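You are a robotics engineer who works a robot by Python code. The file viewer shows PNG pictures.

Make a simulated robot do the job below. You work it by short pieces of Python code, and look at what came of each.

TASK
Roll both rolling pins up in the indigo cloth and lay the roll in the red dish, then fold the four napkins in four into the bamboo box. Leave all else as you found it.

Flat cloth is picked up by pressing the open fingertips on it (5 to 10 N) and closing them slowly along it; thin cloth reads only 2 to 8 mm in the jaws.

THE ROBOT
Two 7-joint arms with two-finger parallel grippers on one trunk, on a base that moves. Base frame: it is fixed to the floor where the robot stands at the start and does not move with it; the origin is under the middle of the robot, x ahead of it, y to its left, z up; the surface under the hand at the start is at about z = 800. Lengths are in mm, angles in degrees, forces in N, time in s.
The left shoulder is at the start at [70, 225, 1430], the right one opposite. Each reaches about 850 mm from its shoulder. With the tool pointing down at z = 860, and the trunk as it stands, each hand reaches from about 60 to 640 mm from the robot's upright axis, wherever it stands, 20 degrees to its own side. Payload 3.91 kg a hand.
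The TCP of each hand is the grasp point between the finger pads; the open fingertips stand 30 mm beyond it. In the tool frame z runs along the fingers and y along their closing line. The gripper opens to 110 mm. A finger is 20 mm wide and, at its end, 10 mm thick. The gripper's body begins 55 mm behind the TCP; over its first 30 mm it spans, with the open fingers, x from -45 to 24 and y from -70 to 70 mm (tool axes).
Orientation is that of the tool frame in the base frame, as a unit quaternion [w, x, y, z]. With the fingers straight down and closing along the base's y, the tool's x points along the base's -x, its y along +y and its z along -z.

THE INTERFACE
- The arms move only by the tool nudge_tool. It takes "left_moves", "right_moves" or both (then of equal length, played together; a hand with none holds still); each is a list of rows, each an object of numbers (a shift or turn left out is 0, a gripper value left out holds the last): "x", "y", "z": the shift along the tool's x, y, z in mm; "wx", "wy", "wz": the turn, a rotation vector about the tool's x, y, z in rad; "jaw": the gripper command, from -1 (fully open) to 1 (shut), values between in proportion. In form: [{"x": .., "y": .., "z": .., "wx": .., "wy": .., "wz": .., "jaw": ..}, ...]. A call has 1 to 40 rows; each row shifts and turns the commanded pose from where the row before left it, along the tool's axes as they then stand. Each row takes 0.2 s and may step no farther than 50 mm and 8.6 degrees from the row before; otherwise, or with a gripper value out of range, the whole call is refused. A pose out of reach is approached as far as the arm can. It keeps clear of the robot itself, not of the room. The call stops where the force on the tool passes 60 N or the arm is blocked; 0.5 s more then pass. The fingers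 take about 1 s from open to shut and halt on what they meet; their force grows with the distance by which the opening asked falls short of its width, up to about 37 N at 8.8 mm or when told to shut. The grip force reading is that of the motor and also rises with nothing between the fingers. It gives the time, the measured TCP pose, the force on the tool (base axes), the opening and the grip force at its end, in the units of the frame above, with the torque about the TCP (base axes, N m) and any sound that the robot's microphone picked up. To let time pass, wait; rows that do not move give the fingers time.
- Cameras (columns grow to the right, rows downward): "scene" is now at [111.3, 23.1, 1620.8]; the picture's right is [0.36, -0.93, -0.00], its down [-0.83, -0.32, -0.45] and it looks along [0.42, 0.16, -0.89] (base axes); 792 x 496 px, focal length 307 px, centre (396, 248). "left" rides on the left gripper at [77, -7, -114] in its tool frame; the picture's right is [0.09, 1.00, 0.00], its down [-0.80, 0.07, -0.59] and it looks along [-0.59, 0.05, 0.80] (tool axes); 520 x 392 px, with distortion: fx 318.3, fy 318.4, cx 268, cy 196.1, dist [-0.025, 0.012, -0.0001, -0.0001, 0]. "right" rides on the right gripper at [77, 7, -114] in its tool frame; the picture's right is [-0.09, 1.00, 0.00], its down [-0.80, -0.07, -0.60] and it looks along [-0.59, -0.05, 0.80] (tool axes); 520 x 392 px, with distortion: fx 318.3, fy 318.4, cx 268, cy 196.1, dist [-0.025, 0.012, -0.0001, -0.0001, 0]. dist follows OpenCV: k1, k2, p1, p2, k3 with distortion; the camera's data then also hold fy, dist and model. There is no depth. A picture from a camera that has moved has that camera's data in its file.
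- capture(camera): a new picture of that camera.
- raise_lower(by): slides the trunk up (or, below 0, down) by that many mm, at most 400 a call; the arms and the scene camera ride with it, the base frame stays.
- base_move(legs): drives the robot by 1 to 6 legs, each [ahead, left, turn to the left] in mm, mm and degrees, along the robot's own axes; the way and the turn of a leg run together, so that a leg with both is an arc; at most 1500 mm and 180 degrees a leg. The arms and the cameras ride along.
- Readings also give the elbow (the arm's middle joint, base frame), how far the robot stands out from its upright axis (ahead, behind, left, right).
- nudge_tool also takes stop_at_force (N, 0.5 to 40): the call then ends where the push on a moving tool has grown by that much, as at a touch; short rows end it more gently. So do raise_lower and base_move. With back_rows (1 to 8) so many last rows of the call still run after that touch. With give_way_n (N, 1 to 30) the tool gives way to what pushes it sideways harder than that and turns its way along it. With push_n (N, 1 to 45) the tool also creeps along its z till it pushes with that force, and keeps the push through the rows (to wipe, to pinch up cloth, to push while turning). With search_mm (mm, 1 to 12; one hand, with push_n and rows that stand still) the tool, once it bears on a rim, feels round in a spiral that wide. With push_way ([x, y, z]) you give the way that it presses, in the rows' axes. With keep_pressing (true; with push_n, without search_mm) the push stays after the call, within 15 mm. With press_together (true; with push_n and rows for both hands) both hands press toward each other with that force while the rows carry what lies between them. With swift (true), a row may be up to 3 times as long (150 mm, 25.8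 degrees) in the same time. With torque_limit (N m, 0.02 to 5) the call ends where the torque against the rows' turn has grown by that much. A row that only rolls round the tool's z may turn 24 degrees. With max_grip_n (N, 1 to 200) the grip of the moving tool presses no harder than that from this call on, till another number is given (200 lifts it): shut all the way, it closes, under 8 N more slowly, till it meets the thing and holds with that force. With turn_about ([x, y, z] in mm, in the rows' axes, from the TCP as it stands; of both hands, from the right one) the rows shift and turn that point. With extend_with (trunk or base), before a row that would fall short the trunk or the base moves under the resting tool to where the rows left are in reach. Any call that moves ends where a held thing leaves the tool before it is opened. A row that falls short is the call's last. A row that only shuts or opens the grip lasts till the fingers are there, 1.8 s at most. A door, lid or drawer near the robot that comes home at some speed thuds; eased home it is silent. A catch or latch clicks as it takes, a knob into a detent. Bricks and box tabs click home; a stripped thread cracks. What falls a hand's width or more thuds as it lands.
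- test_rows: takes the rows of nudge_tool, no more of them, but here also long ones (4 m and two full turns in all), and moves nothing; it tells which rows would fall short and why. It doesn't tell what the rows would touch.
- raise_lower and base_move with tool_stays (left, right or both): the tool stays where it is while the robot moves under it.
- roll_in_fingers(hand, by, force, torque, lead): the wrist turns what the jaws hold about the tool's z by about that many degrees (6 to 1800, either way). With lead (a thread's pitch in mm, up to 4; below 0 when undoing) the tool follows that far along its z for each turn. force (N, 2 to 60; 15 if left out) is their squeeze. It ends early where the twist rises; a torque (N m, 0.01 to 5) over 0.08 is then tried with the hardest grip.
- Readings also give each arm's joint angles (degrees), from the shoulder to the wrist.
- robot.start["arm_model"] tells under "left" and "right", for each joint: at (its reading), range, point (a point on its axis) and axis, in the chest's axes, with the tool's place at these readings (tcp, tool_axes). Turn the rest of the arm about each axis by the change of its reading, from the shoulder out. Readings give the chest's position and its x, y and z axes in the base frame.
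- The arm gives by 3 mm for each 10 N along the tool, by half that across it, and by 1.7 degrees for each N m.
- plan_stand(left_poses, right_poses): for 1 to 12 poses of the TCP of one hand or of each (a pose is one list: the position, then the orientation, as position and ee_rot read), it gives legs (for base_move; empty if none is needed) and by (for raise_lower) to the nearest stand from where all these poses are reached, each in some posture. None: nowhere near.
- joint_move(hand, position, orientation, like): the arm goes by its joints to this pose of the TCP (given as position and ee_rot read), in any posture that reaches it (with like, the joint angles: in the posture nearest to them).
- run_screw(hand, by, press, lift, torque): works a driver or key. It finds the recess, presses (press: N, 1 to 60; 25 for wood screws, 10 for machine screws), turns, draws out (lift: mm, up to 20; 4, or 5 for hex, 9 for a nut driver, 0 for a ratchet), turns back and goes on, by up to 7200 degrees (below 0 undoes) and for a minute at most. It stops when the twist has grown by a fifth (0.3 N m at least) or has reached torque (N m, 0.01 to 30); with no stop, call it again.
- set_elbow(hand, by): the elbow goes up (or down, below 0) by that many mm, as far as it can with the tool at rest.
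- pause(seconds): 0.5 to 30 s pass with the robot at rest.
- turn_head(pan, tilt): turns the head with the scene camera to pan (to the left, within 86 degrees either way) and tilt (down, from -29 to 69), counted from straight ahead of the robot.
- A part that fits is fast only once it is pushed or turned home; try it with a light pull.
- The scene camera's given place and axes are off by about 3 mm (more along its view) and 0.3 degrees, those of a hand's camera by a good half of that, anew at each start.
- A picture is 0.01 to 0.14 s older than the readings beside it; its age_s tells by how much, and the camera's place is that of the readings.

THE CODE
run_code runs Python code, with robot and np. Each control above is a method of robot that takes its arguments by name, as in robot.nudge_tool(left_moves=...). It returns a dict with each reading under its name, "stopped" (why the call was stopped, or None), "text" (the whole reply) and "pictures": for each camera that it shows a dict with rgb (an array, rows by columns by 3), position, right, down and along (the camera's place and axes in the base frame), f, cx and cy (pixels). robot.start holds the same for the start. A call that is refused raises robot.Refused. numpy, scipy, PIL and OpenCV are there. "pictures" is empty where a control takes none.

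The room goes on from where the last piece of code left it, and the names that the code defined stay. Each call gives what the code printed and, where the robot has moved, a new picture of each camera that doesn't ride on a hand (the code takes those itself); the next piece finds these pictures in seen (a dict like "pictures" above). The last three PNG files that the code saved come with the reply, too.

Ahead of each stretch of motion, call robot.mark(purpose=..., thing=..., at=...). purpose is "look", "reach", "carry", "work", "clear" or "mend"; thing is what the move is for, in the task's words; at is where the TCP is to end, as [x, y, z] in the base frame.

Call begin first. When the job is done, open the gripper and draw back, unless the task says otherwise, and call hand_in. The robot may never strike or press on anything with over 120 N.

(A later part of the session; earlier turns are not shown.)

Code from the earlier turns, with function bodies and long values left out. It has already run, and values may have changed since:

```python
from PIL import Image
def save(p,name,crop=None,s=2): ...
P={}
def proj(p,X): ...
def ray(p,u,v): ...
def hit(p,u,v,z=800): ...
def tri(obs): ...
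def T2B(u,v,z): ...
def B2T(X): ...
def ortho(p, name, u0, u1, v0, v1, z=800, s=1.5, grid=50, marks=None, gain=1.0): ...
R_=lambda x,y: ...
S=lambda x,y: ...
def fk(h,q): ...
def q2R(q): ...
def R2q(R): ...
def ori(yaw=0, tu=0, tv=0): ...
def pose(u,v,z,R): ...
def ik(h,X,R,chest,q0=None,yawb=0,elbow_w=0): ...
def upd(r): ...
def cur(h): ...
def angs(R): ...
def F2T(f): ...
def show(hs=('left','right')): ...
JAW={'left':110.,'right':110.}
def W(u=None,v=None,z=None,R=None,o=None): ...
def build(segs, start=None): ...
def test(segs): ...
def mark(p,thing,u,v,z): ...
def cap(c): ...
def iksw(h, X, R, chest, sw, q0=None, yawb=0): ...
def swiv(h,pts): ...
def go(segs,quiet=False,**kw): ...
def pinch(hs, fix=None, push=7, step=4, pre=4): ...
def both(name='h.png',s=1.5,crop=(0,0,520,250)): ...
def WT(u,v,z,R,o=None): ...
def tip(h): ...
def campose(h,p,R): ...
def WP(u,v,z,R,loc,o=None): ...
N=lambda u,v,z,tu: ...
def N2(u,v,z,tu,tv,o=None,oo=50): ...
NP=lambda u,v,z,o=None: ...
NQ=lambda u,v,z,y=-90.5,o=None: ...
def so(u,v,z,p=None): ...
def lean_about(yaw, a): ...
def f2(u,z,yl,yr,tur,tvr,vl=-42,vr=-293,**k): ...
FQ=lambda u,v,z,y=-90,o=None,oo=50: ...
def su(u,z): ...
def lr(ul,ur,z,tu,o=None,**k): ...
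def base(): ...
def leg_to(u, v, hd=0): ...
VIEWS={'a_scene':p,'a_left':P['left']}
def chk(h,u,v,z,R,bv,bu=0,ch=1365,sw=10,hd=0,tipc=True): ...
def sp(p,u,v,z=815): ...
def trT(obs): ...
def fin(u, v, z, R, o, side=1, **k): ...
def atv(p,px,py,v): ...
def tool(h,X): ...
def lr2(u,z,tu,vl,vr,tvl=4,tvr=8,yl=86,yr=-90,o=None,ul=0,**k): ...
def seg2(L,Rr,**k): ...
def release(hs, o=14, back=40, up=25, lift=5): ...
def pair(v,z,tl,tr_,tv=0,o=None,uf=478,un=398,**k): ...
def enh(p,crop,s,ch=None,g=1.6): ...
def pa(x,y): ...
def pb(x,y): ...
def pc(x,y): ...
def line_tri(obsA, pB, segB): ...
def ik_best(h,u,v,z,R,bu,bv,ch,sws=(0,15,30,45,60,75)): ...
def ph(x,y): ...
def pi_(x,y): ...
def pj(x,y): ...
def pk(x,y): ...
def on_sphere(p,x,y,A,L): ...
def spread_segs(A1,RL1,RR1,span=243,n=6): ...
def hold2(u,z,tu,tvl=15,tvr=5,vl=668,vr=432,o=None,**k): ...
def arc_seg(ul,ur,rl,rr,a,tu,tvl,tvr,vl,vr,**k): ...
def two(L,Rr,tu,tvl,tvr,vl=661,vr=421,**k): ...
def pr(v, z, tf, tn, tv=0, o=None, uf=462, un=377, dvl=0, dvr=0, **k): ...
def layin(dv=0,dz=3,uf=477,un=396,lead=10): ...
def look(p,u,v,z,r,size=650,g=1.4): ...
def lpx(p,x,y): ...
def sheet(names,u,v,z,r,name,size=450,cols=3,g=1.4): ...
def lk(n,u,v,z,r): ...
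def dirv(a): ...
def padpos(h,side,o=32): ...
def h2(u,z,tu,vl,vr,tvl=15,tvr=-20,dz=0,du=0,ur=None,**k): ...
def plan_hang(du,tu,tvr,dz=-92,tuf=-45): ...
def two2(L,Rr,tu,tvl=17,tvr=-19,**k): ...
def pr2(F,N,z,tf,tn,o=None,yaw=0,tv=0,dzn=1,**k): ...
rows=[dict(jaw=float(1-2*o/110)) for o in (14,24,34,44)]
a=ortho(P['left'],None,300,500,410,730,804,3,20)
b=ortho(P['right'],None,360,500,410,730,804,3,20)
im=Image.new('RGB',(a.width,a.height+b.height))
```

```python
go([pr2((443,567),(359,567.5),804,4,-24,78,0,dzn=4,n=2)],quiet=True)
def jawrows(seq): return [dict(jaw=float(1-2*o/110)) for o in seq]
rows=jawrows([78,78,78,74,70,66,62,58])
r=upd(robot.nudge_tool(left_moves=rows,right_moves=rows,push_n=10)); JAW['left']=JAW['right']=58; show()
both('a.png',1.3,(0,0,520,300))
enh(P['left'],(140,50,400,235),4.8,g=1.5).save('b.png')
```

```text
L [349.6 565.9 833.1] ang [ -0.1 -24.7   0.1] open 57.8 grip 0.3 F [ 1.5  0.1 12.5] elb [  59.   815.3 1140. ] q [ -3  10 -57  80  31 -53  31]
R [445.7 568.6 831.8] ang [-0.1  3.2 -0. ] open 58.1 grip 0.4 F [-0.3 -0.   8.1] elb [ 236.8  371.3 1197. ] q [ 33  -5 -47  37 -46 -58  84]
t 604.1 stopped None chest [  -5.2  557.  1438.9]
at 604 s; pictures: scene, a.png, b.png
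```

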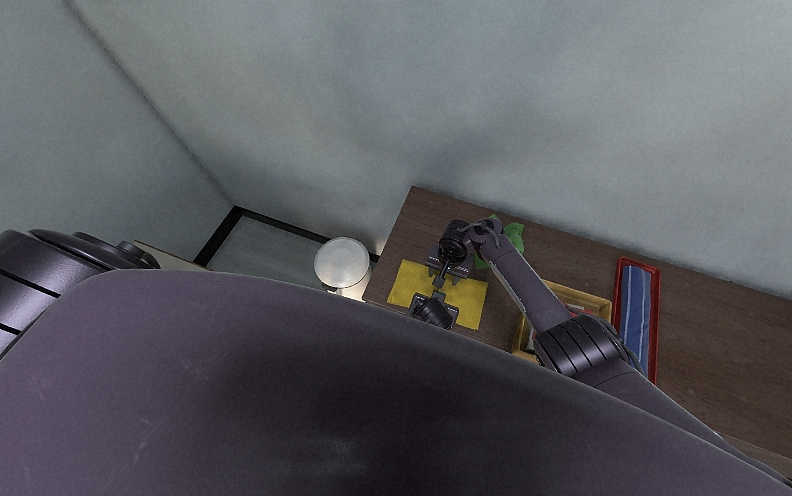

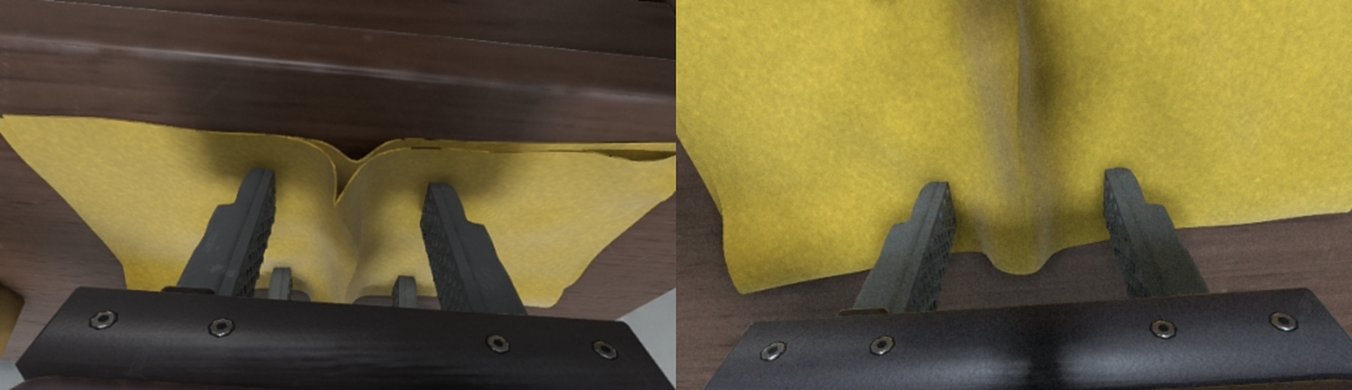

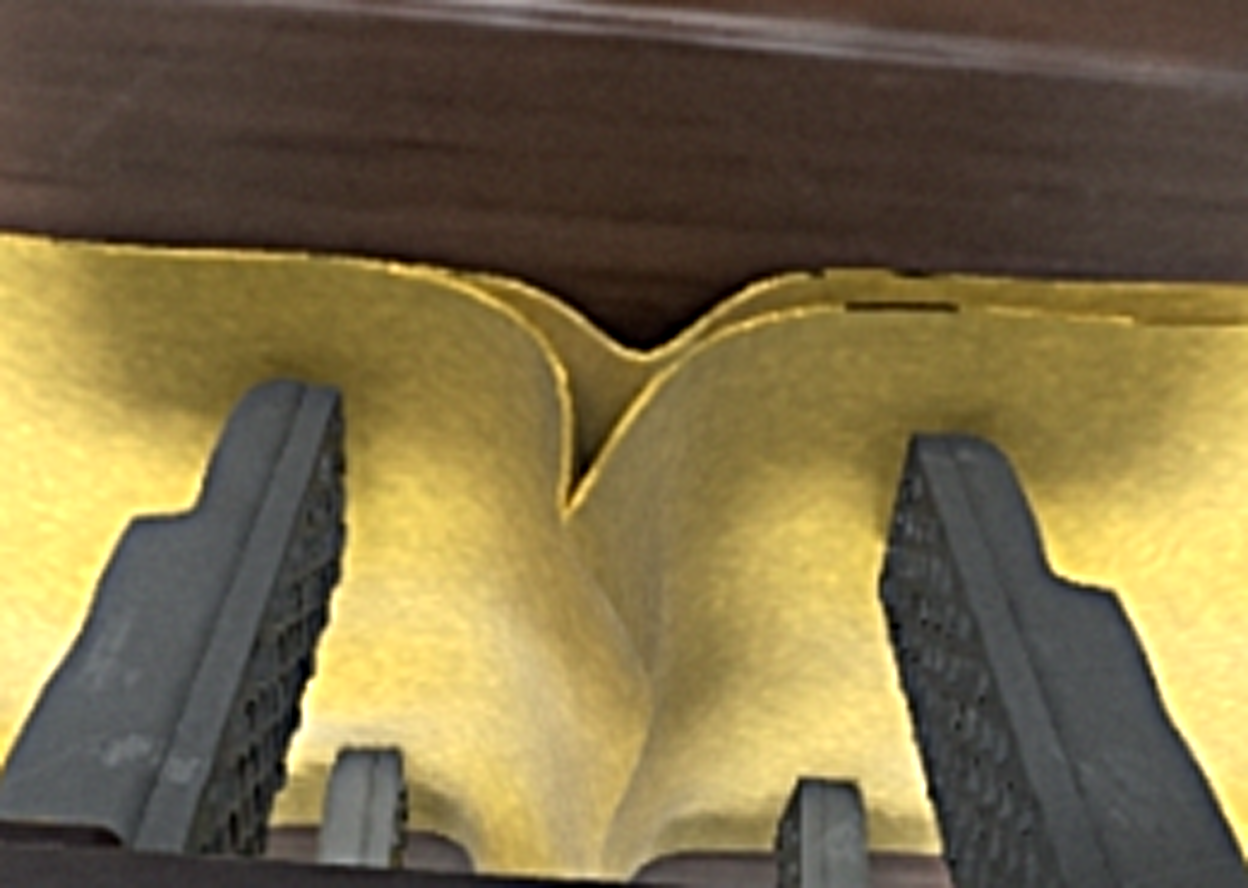

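```python
pinch(['left','right'],push=9,step=5,pre=0); print(tip('left'),tip('right'))
both('a.png',1.3,(0,0,520,300))
enh(P['left'],(170,50,370,235),5.5,g=1.5).save('b.png')
```

```text
Traceback (most recent call last):
  File "code226", line 1, in <module>
    pinch(['left','right'],push=9,step=5,pre=0); print(tip('left'),tip('right'))
    ~~~~~^^^^^^^^^^^^^^^^^^^^^^^^^^^^^^^^^^^^^^
  File "code21", line 7, in pinch
    while seq[-1]-step>=12: seq.append(seq[-1]-step)
          ~~~^^^^
IndexError: list index out of range
at 604 s; pictures: none, as the robot has not moved
```

```python
pinch(['left','right'],push=9,step=5,pre=1); print(tip('left'),tip('right'))
both('a.png',1.3,(0,0,520,300))
enh(P['left'],(170,50,370,235),5.5,g=1.5).save('b.png')
```

```text
[]
L [350.  565.8 833. ] ang [ -0.2 -24.7   0.2] open 3.6 grip 5.0 F [ 0.9 -1.1 10.2] elb [  59.   815.3 1140. ] q [ -3  10 -57  80  30 -53  30]
R [445.9 567.8 831.9] ang [-0.2  3.3  0.1] open 3.6 grip 4.0 F [ 0.4 -1.3  6.3] elb [ 236.8  371.3 1197. ] q [ 33  -5 -47  37 -46 -58  84]
t 614.3 stopped None chest [  -5.   556.7 1438.9]
[362.5 565.7 805.7] [444.2 567.8 802. ]
at 614 s; pictures: scene, a.png, b.png
```

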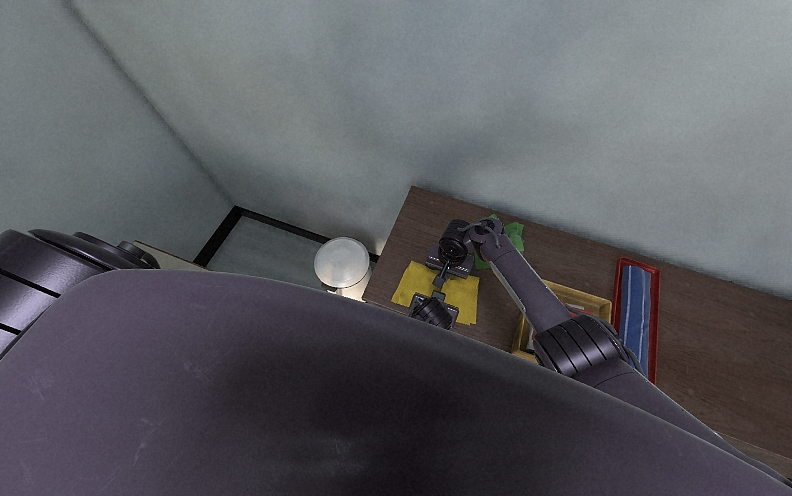

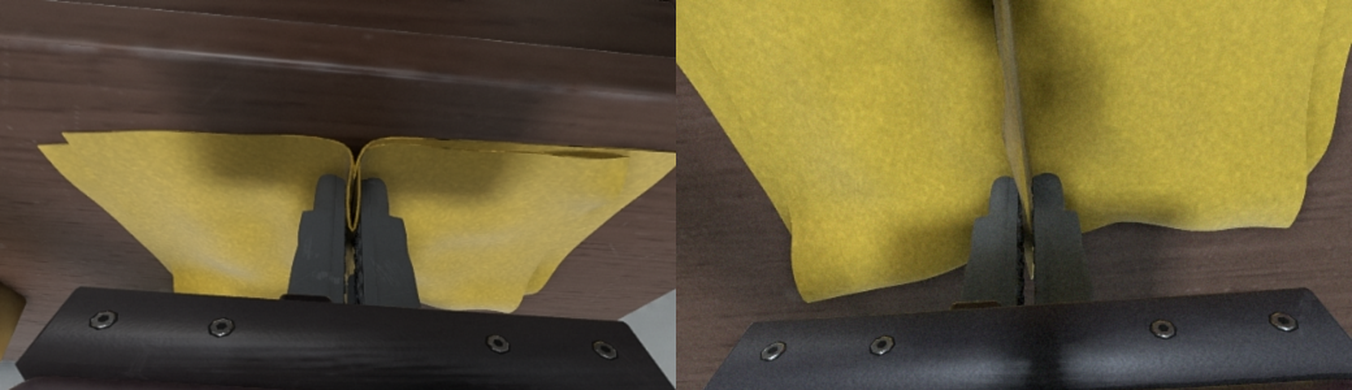

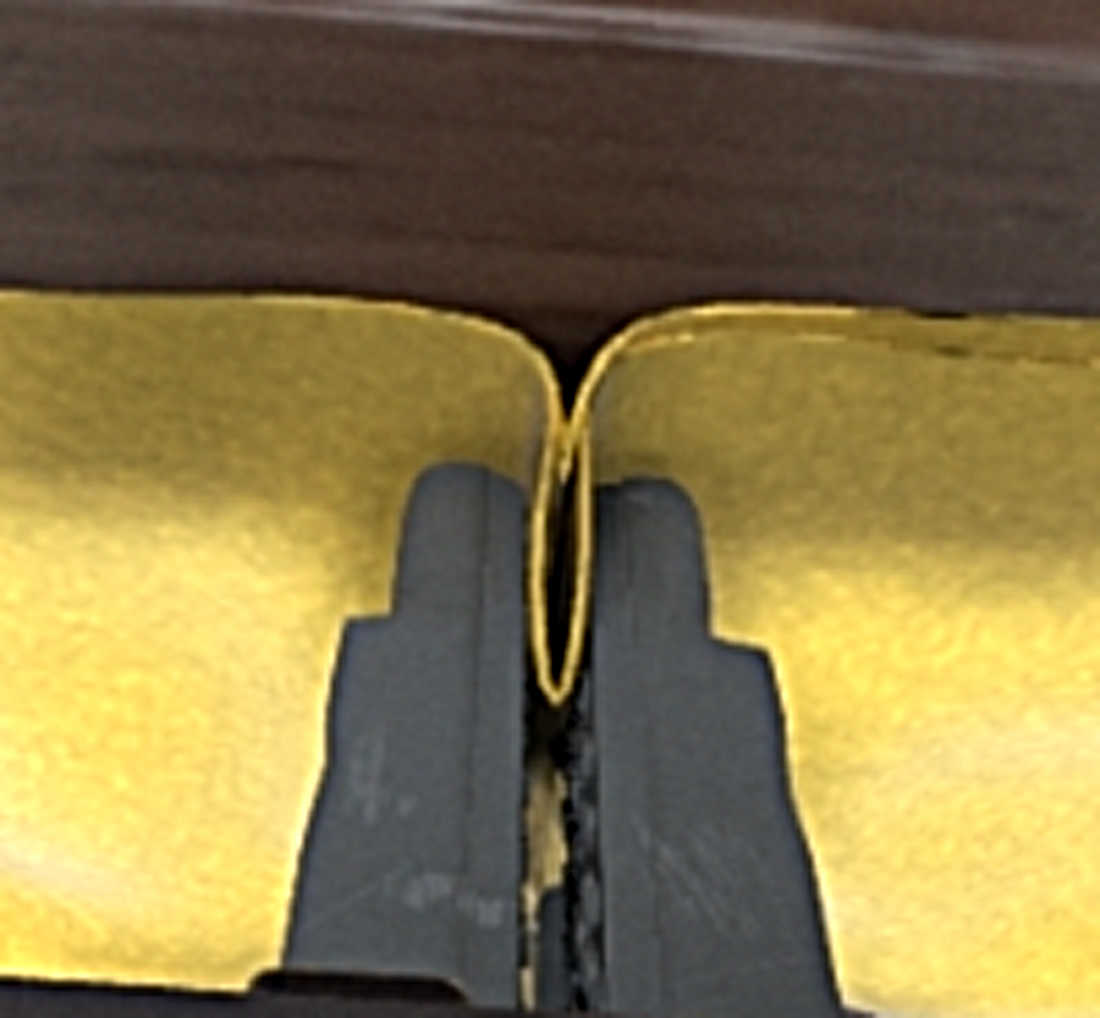

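```python
mark('carry','yellow napkin',415,570,965)
k=dict(uf=444,un=362)
go([dict(right=WT(444,567.5,807,ori(0,4,0)),left=WT(362,566,811,ori(0,-24,0)),n=2),dict(right=W(),left=W(),n=1),dict(right=WT(446,567.5,840,ori(0,3,0)),left=WT(364,566.5,843,ori(0,-25,0)),s=12)])
both('a.png',1.3,(0,0,520,300))
```

```text
L [350.7 567.6 865.4] ang [ -0.  -24.4   0. ] open 3.3 grip 4.0 F [ 2.  -2.  -0.6] elb [  58.   827.6 1142. ] q [ -3  12 -59  87  34 -58  28]
R [446.3 566.7 865.9] ang [-0.2  3.4 -0.4] open 2.6 grip 36.8 F [ 0.1  0.2 -2.1] elb [ 227.5  357.7 1189. ] q [ 30  -2 -42  47 -55 -65  90]
t 616.1 stopped None chest [  -3.   557.1 1438.8]
at 616 s; pictures: scene, a.png
```

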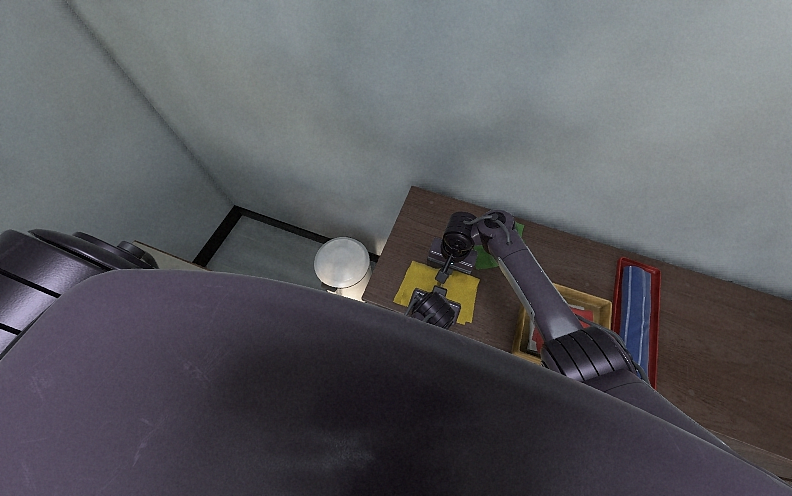

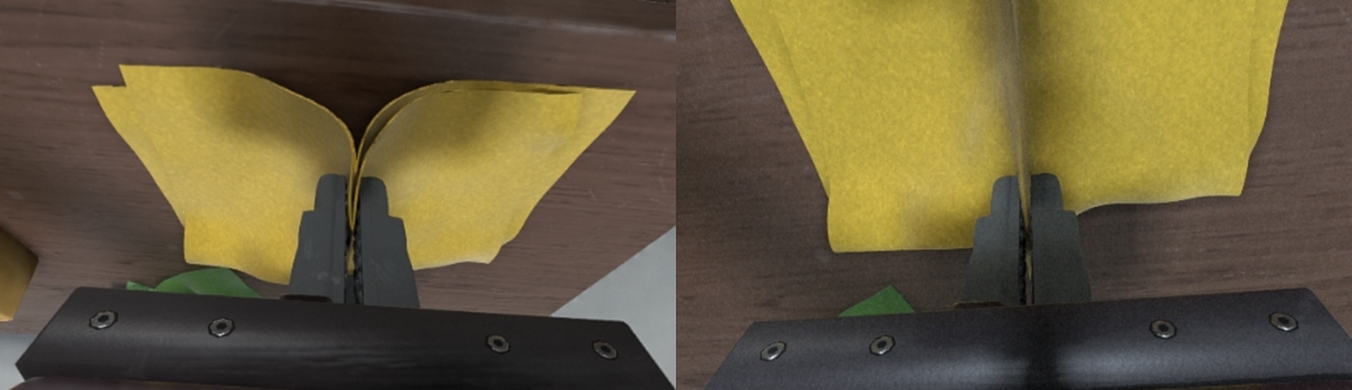

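```python
def layin2(dv=0,dz=0,uf=466,un=384,vend=210):
    k=dict(uf=uf,un=un)
    pts=[(75,903,0,-27,-2,14),(45,888,0,-27,-5,14),(22,868,0,-27,-8,12),(7,848,0,-27,-10,11),(0,836,0,-27,-12,8)]
    return [pr(vend+v+dv,z+dz,tf,tn,tv,s=s,**k) for v,z,tf,tn,tv,s in pts]
seg=[pr(568,885,0,-27,0,uf=455,un=373,s=18),pr(572,930,-2,-29,0,uf=465,un=383,s=18)]
sh=base()[1]-290
t=robot.test_rows(**build(seg+layin2(dv=sh)+[pr(180+sh,875,0,-27,-8,uf=466,un=384)])[0]); print(sh,t['text'][:500])
if 'short' not in t['text']:
    mark('carry','yellow napkin',420,205,865)
    go(seg,quiet=True)
    both('c.png',1.3,(0,0,520,300))
    r=upd(robot.base_move(legs=[leg_to(-7,290,0)])); print(r['stopped'],base()); show(); print(tip('left'),tip('right'))
    both('a.png',1.3,(0,0,520,300))
```

```text
266.5475083665061 every row is in reach
None (np.float64(-8.047499600977167), np.float64(294.87388448313334), np.float64(-0.3000000000000025))
L [369.4 302.8 956.5] ang [ -0.4 -29.2  -0.2] open 3.3 grip 3.5 F [1.5 0.7 1.2] elb [  98.8  590.8 1150. ] q [  5  18 -69 102  52 -69  19]
R [464.8 302.7 959.6] ang [ 0.1 -2.1  0.2] open 2.6 grip 37.4 F [-0.2  0.2 -1.9] elb [ 209.8  104.1 1180. ] q [ 26  -6 -27  64 -72 -84  98]
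t 621.8 stopped None chest [  -2.2  289.6 1438.9]
[384.1 302.9 930.3] [465.8 302.6 929.6]
at 622 s; pictures: scene, c.png, a.png
```

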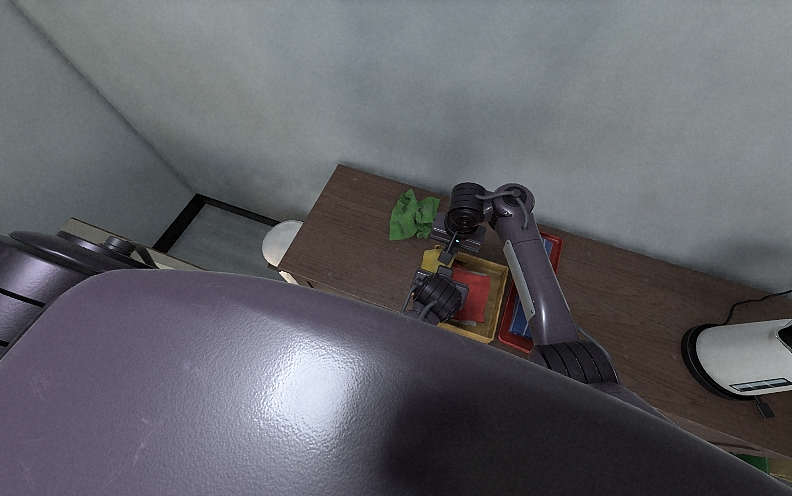

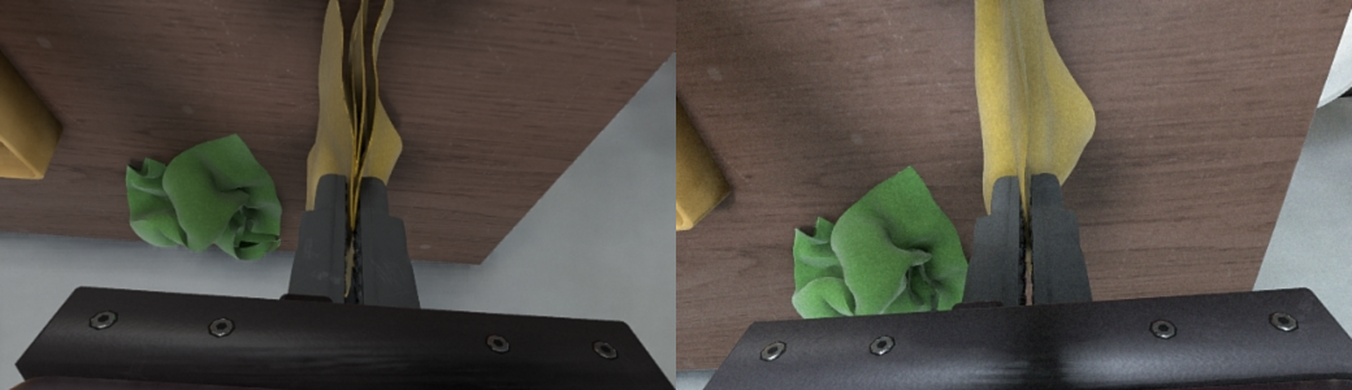

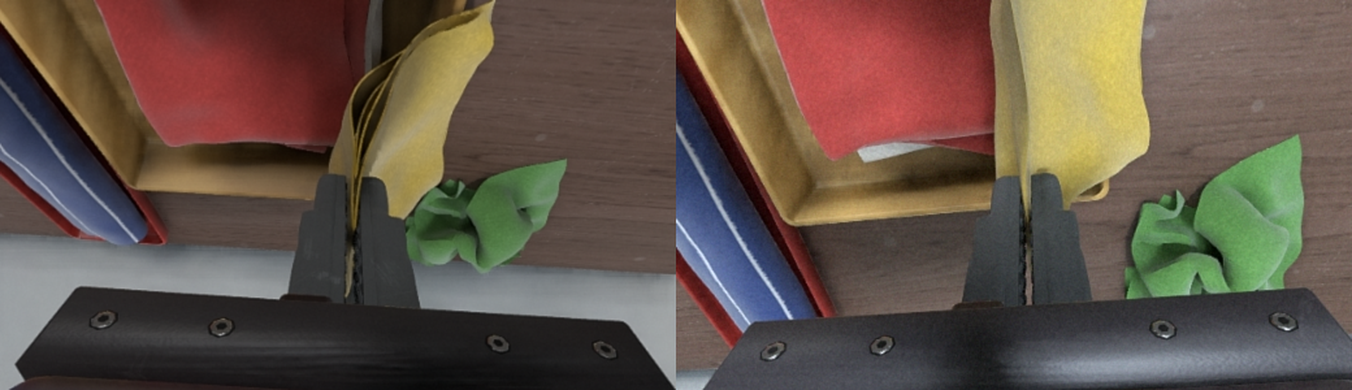

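```python
VIEWS['g2_left']=P['left'];VIEWS['g2_right']=P['right']
print(trT([(P['left'],164/1.3,143/1.3),(P['right'],(835-676)/1.3,159/1.3)]))
seg=layin2()
t=robot.test_rows(**build(seg)[0]); print(t['text'][:300])
go(seg); print(tip('left'),tip('right'))
both('a.png',1.3,(0,0,520,300))
a=ortho(P['left'],None,320,540,120,380,822,3.4,20); b=ortho(P['right'],None,380,540,120,380,822,3.4,20)
im=Image.new('RGB',(a.width,a.height+b.height));im.paste(b,(0,0));im.paste(a,(0,b.height));im.save('b.png')
```

```text
(array([487.3, 178.5, 830.9]), [array([ 3.3, -0.6]), array([-3.7,  0.6])])
every row is in reach
L [370.1 203.6 863.2] ang [ -0.  -27.7 -12.9] open 3.3 grip 4.0 F [2.3 0.  1.6] elb [ 156.8  463.6 1157. ] q [ 18  -6 -84  60  40 -72  44]
R [465.9 204.6 866.2] ang [ -0.1  -0.1 -12. ] open 2.6 grip 36.8 F [-2.4 -0.3 -1.3] elb [ 190.7   19.1 1171. ] q [ 22  11 -28  60 -59 -54  79]
t 626.2 stopped None chest [  -2.   288.9 1438.5]
[383.8 209.6 837.2] [465.9 210.8 836.9]
at 626 s; pictures: scene, a.png, b.png
```

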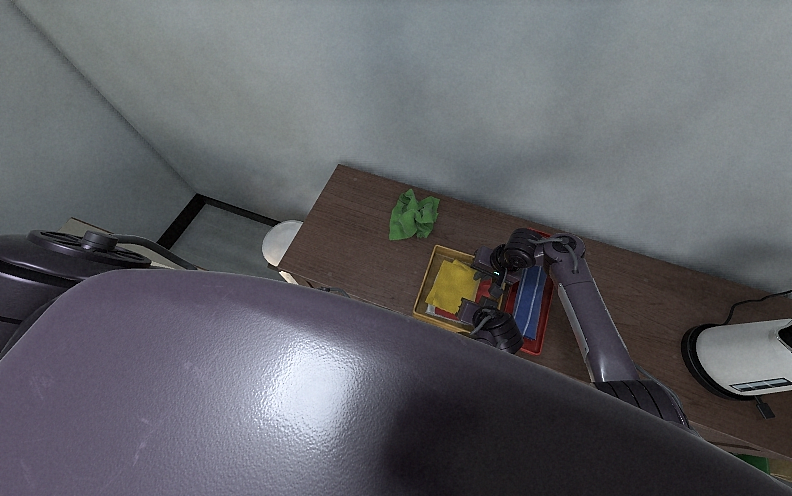

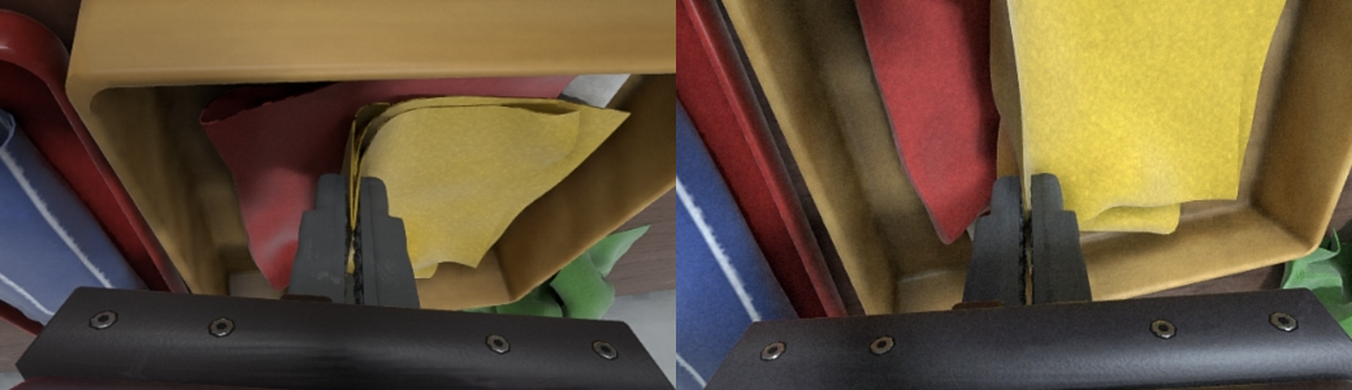

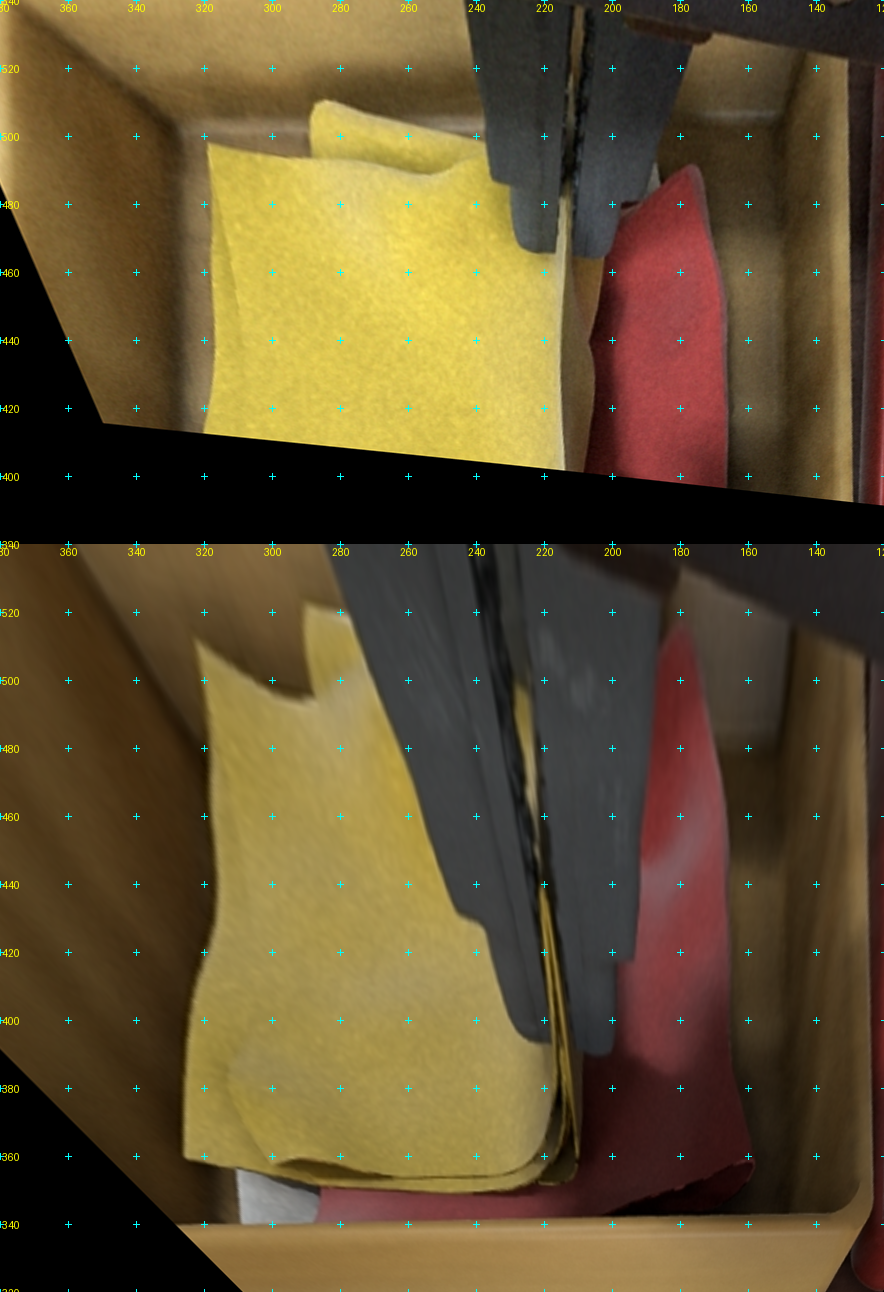

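```python
mark('clear','yellow napkin',420,180,930)
k=dict(uf=466,un=384)
end=[pr(209,838,0,-27,-12,22,n=3,**k),pr(194,847,0,-27,-12,22,n=2,**k),pr(178,866,0,-27,-10,22,n=2,**k),
     dict(right=WT(468,172,903,ori(0,-3,-4),30),left=WT(386,198,903,ori(0,-25,-2),30),n=2)]
t=robot.test_rows(**build(end)[0]); print(t['text'][:400])
if 'short' not in t['text']:
    go(end)
    both('a.png',1.3,(0,0,520,300))
    a=ortho(P['left'],None,320,540,120,380,826,3.4,20); b=ortho(P['right'],None,380,540,120,380,826,3.4,20)
    im=Image.new('RGB',(a.width,a.height+b.height));im.paste(b,(0,0));im.paste(a,(0,b.height));im.save('b.png')
```

```text
every row is in reach
L [373.7 197.8 930.6] ang [  0.2 -24.6  -2.3] open 30.4 grip 0.1 F [ 2.3 -0.5 -1.4] elb [ 168.3  520.5 1157. ] q [ 20   5 -78  83  23 -78  56]
R [466.9 170.5 933.4] ang [ 0.1 -3.  -4. ] open 30.4 grip 0.1 F [ 0.  -1.1 -1.8] elb [ 184.     9.1 1170. ] q [ 21  12 -22  74 -77 -68  94]
t 629.0 stopped None chest [  -2.3  290.4 1439.1]
at 629 s; pictures: scene, a.png, b.png
```

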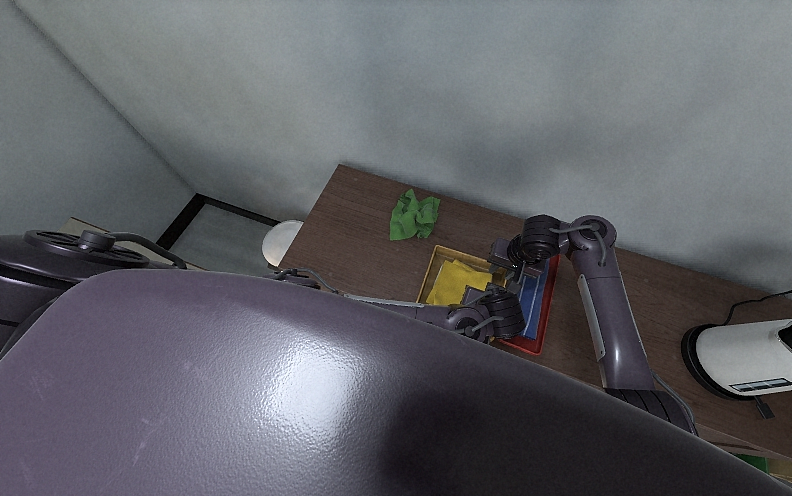

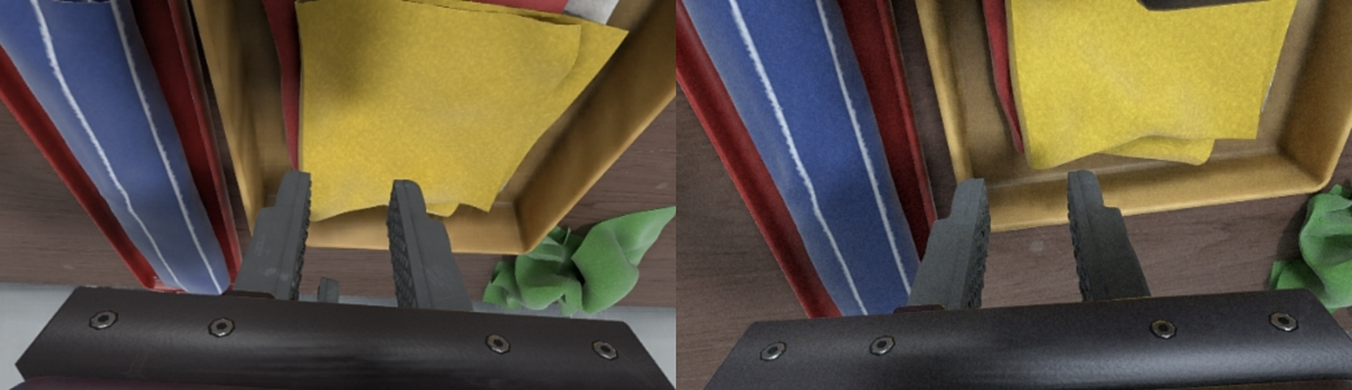

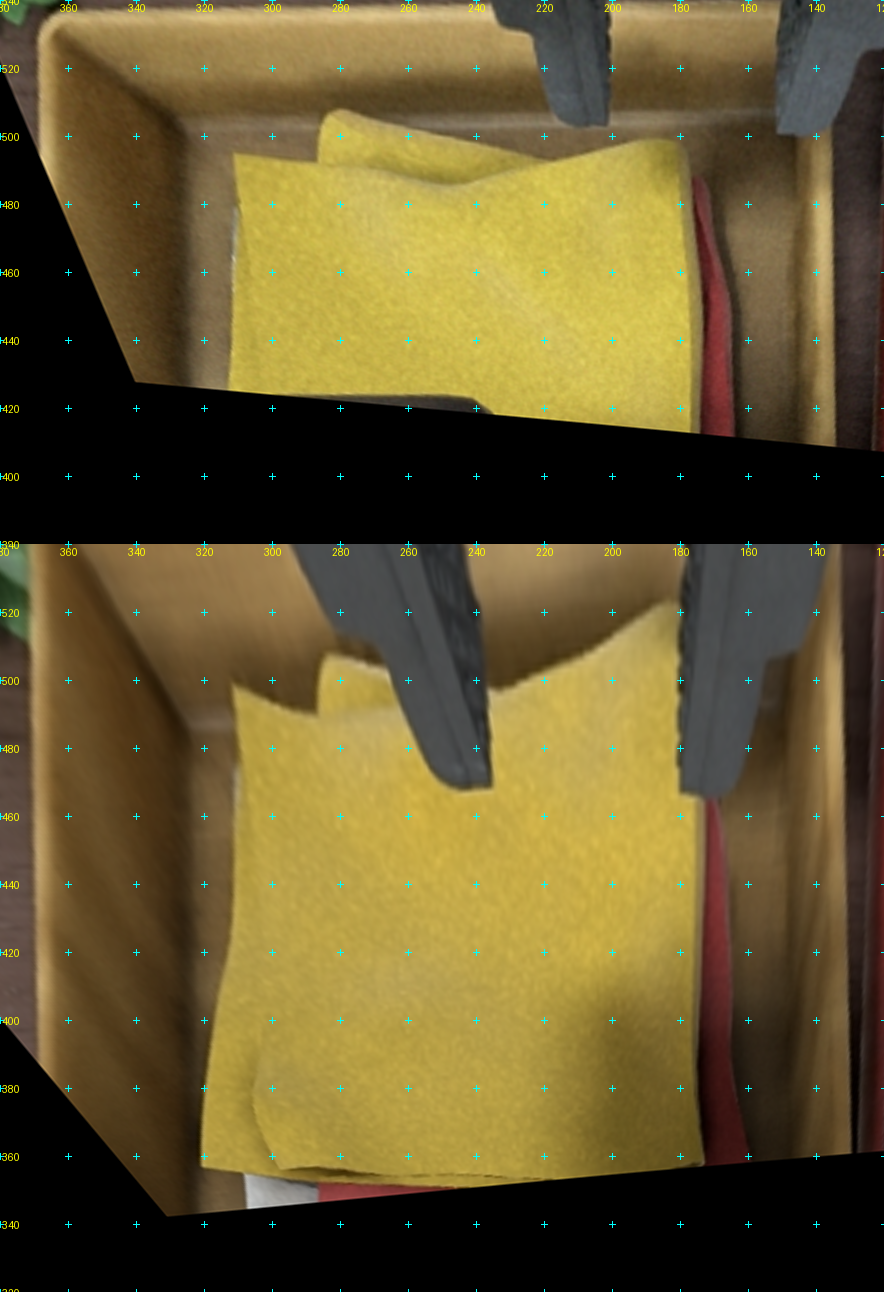

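```python
VIEWS['g3_left']=P['left'];VIEWS['g3_right']=P['right'];VIEWS['g3_scene']=cap('scene')
sheet(['g2_left','g2_right','c_right','y1_right','i_left','rh_right'],565,402,812,42,'a.png',size=450,cols=3,g=1.7)
ortho(VIEWS['g2_right'],'b.png',490,640,360,530,804,6,20,gain=1.5)
```

```text
at 629 s; pictures: a.png, b.png
```

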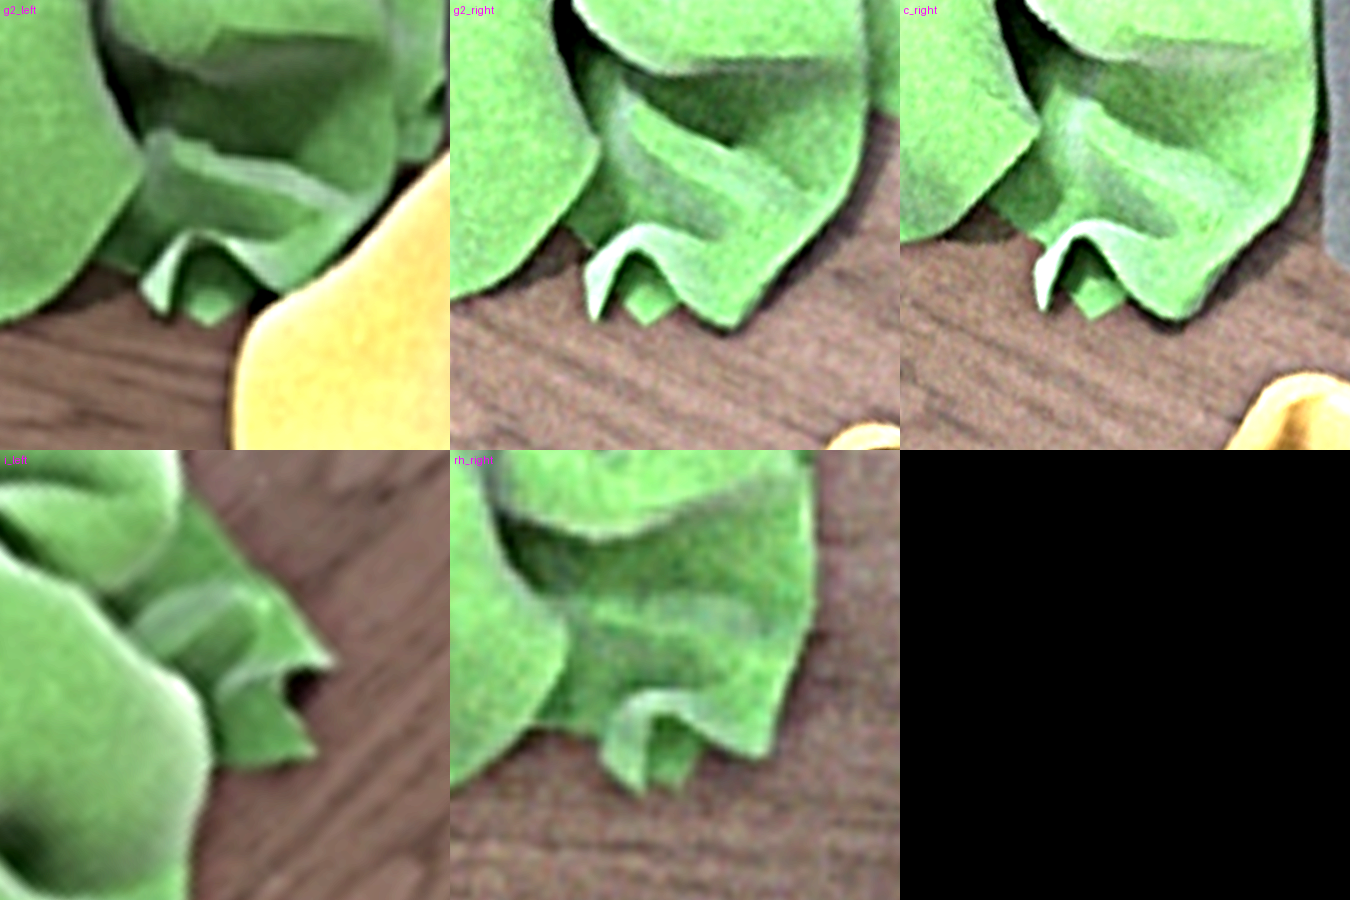

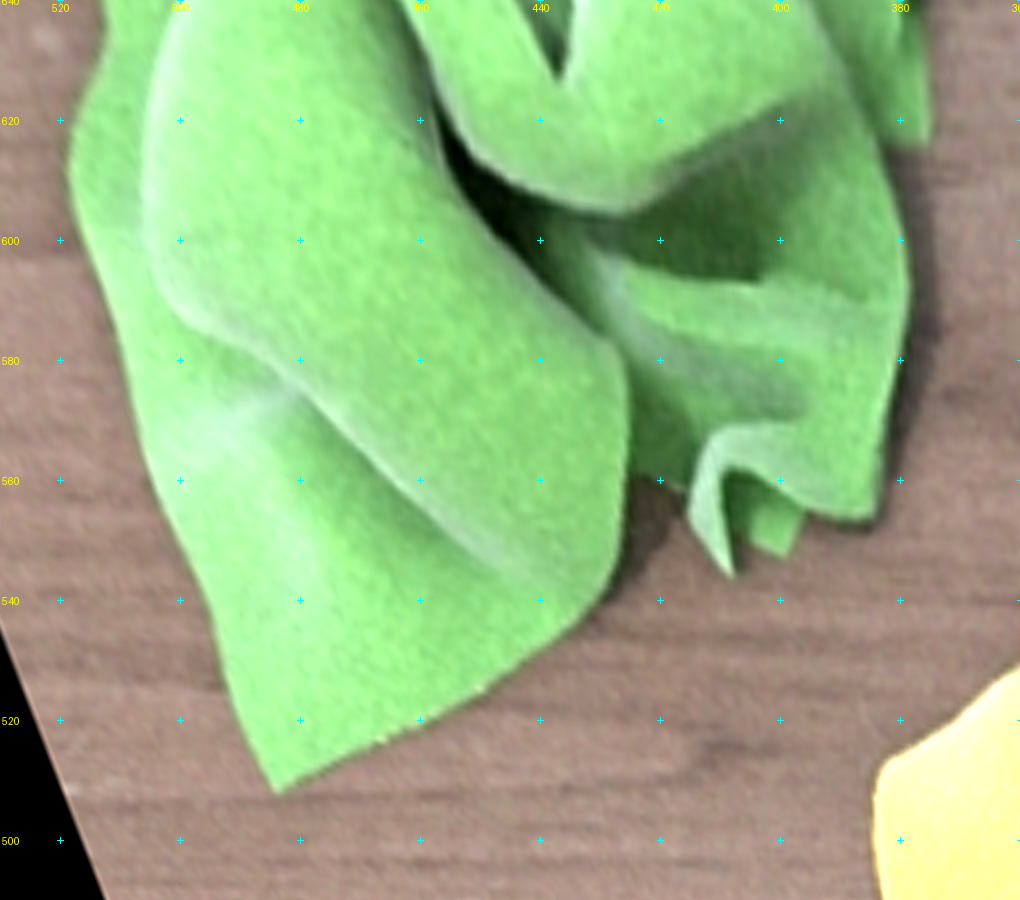

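```python
bv=base()[1]; dv=520-bv
seg=[dict(left=WT(415,245,940,ori(-45,-16,4),32),right=WT(466,140,940,ori(45,-4,-6),32),s=40),
     dict(left=WT(480,492-dv,965,ori(-90,-6,6),32),right=WT(462,362-dv,975,ori(92,-8,-8),32),s=40)]
t=robot.test_rows(**build(seg)[0]); print(len(build(seg)[0]['left_moves']),t['text'][:600])
if 'short' not in t['text']:
    mark('reach','green napkin, near corners',520,480,835)
    go(seg)
    r=upd(robot.base_move(legs=[leg_to(-7,520,0)])); print(r['stopped'],base())
    r=upd(robot.raise_lower(by=-92)); show(); print(tip('left'),tip('right'))
    for c in ('left','right','scene'): VIEWS['g4_'+c]=cap(c)
    both('a.png',1.3,(0,0,520,300))
    ortho(P['left'],'b.png',480,620,400,540,802,6,20,gain=1.5)
```

```text
12 every row is in reach
L [477.  269.  993.8] ang [-90.4  -5.9   6.1] open 30.4 grip 0.2 F [ 1.5 -0.7  0.5] elb [ 188.4  470.6 1170. ] q [ 21  -7 -20  74 -69 -86   1]
R [ 457.6  131.7 1004.2] ang [92.2 -7.9 -8. ] open 30.4 grip 0.0 F [-0.5  0.5 -0.4] elb [ 229.8 -124.2 1277. ] q [ 44  42 -61  96 -74 -32  34]
t 632.5 stopped None chest [  -0.9  288.7 1439.6]
None (np.float64(-5.678220553944292), np.float64(519.8072891094744), np.float64(0.29999999999999716))
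L [477.  498.8 902.9] ang [-90.   -6.1   6.1] open 30.4 grip 0.0 F [ 1.  -0.9  1.5] elb [ 195.   700.6 1080. ] q [ 23  -7 -21  73 -74 -84   6]
R [458.4 361.  912.9] ang [92.3 -7.9 -8. ] open 30.4 grip 0.1 F [ 1.1 -0.2  0.3] elb [ 233.2  104.3 1185. ] q [ 44  42 -61  96 -74 -32  35]
t 637.1 stopped None chest [  -1.1  515.8 1347.4]
[480.1 495.6 873.2] [462.5 365.1 883.5]
at 637 s; pictures: scene, a.png, b.png
```

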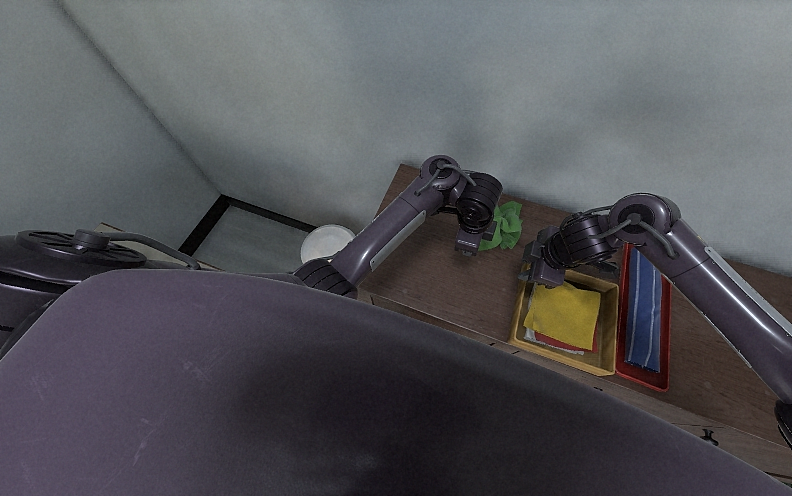

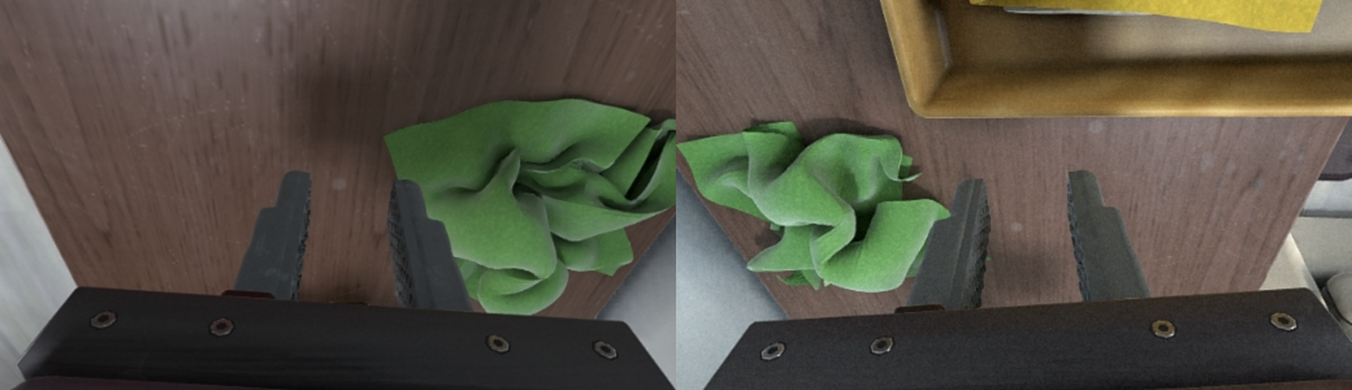

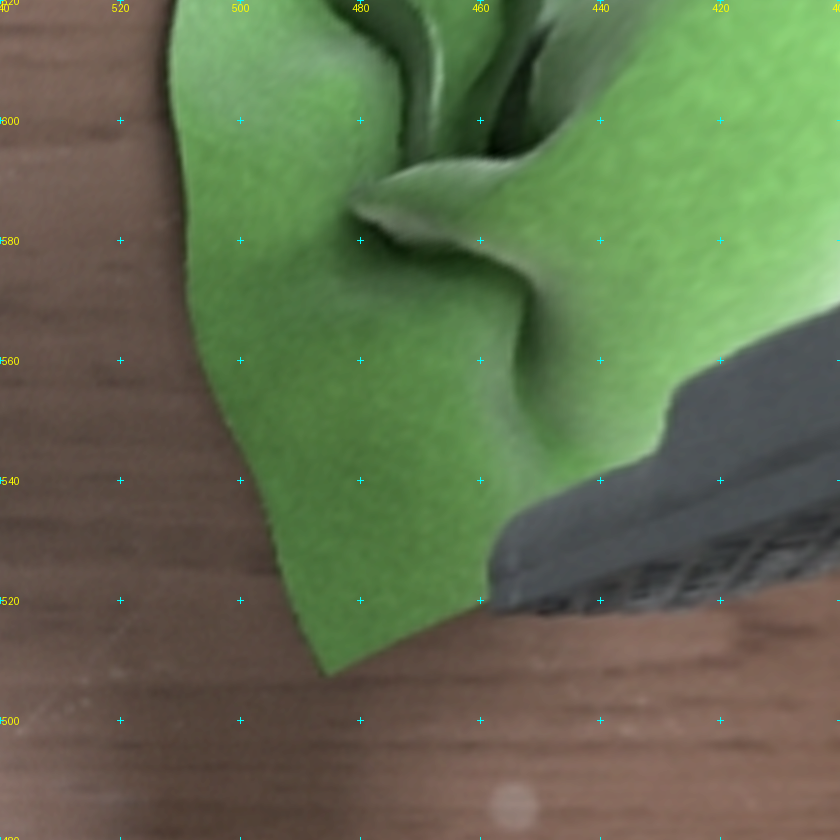

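```python
RLp=ori(-90,2.5,1)
seg=[dict(left=fin(528,481,822,RLp,31,1),s=25),dict(left=fin(533,479,803,RLp,31,1),s=11)]
drag=[dict(left=W(),n=2),dict(left=fin(462,590,803,ori(-90,2.5,0),31,1),s=12)]
t=robot.test_rows(**build(seg+drag)[0]); print(t['text'][:400])
if 'short' not in t['text']:
    go(seg,quiet=True)
    mark('work','green napkin, left near corner',448,590,832)
    z0=padpos('left',1,31)[2]
    go([dict(left=W(),n=2),dict(left=fin(462,590,z0,ori(-90,2.5,0),31,1),s=12)],push_n=5)
    for c in ('left','right','scene'): VIEWS['g5_'+c]=cap(c)
    both('a.png',1.3,(0,0,520,300))
    ortho(P['scene'],'b.png',400,740,340,680,805,3.4,50,gain=1.6)
    look(P['right'],550,450,810,100,900,g=1.6).save('c.png')
```

```text
every row is in reach
L [448.7 589.3 832. ] ang [-90.2   2.1   0.1] open 30.4 grip 0.1 F [ 2.3 -0.3  7. ] elb [ 188.2  745.3 1074. ] q [ 21   2 -20  67 -78 -81   5]
t 642.4 stopped None chest [  -1.9  516.3 1347.4]
at 642 s; pictures: scene, a.png, b.png, c.png
```

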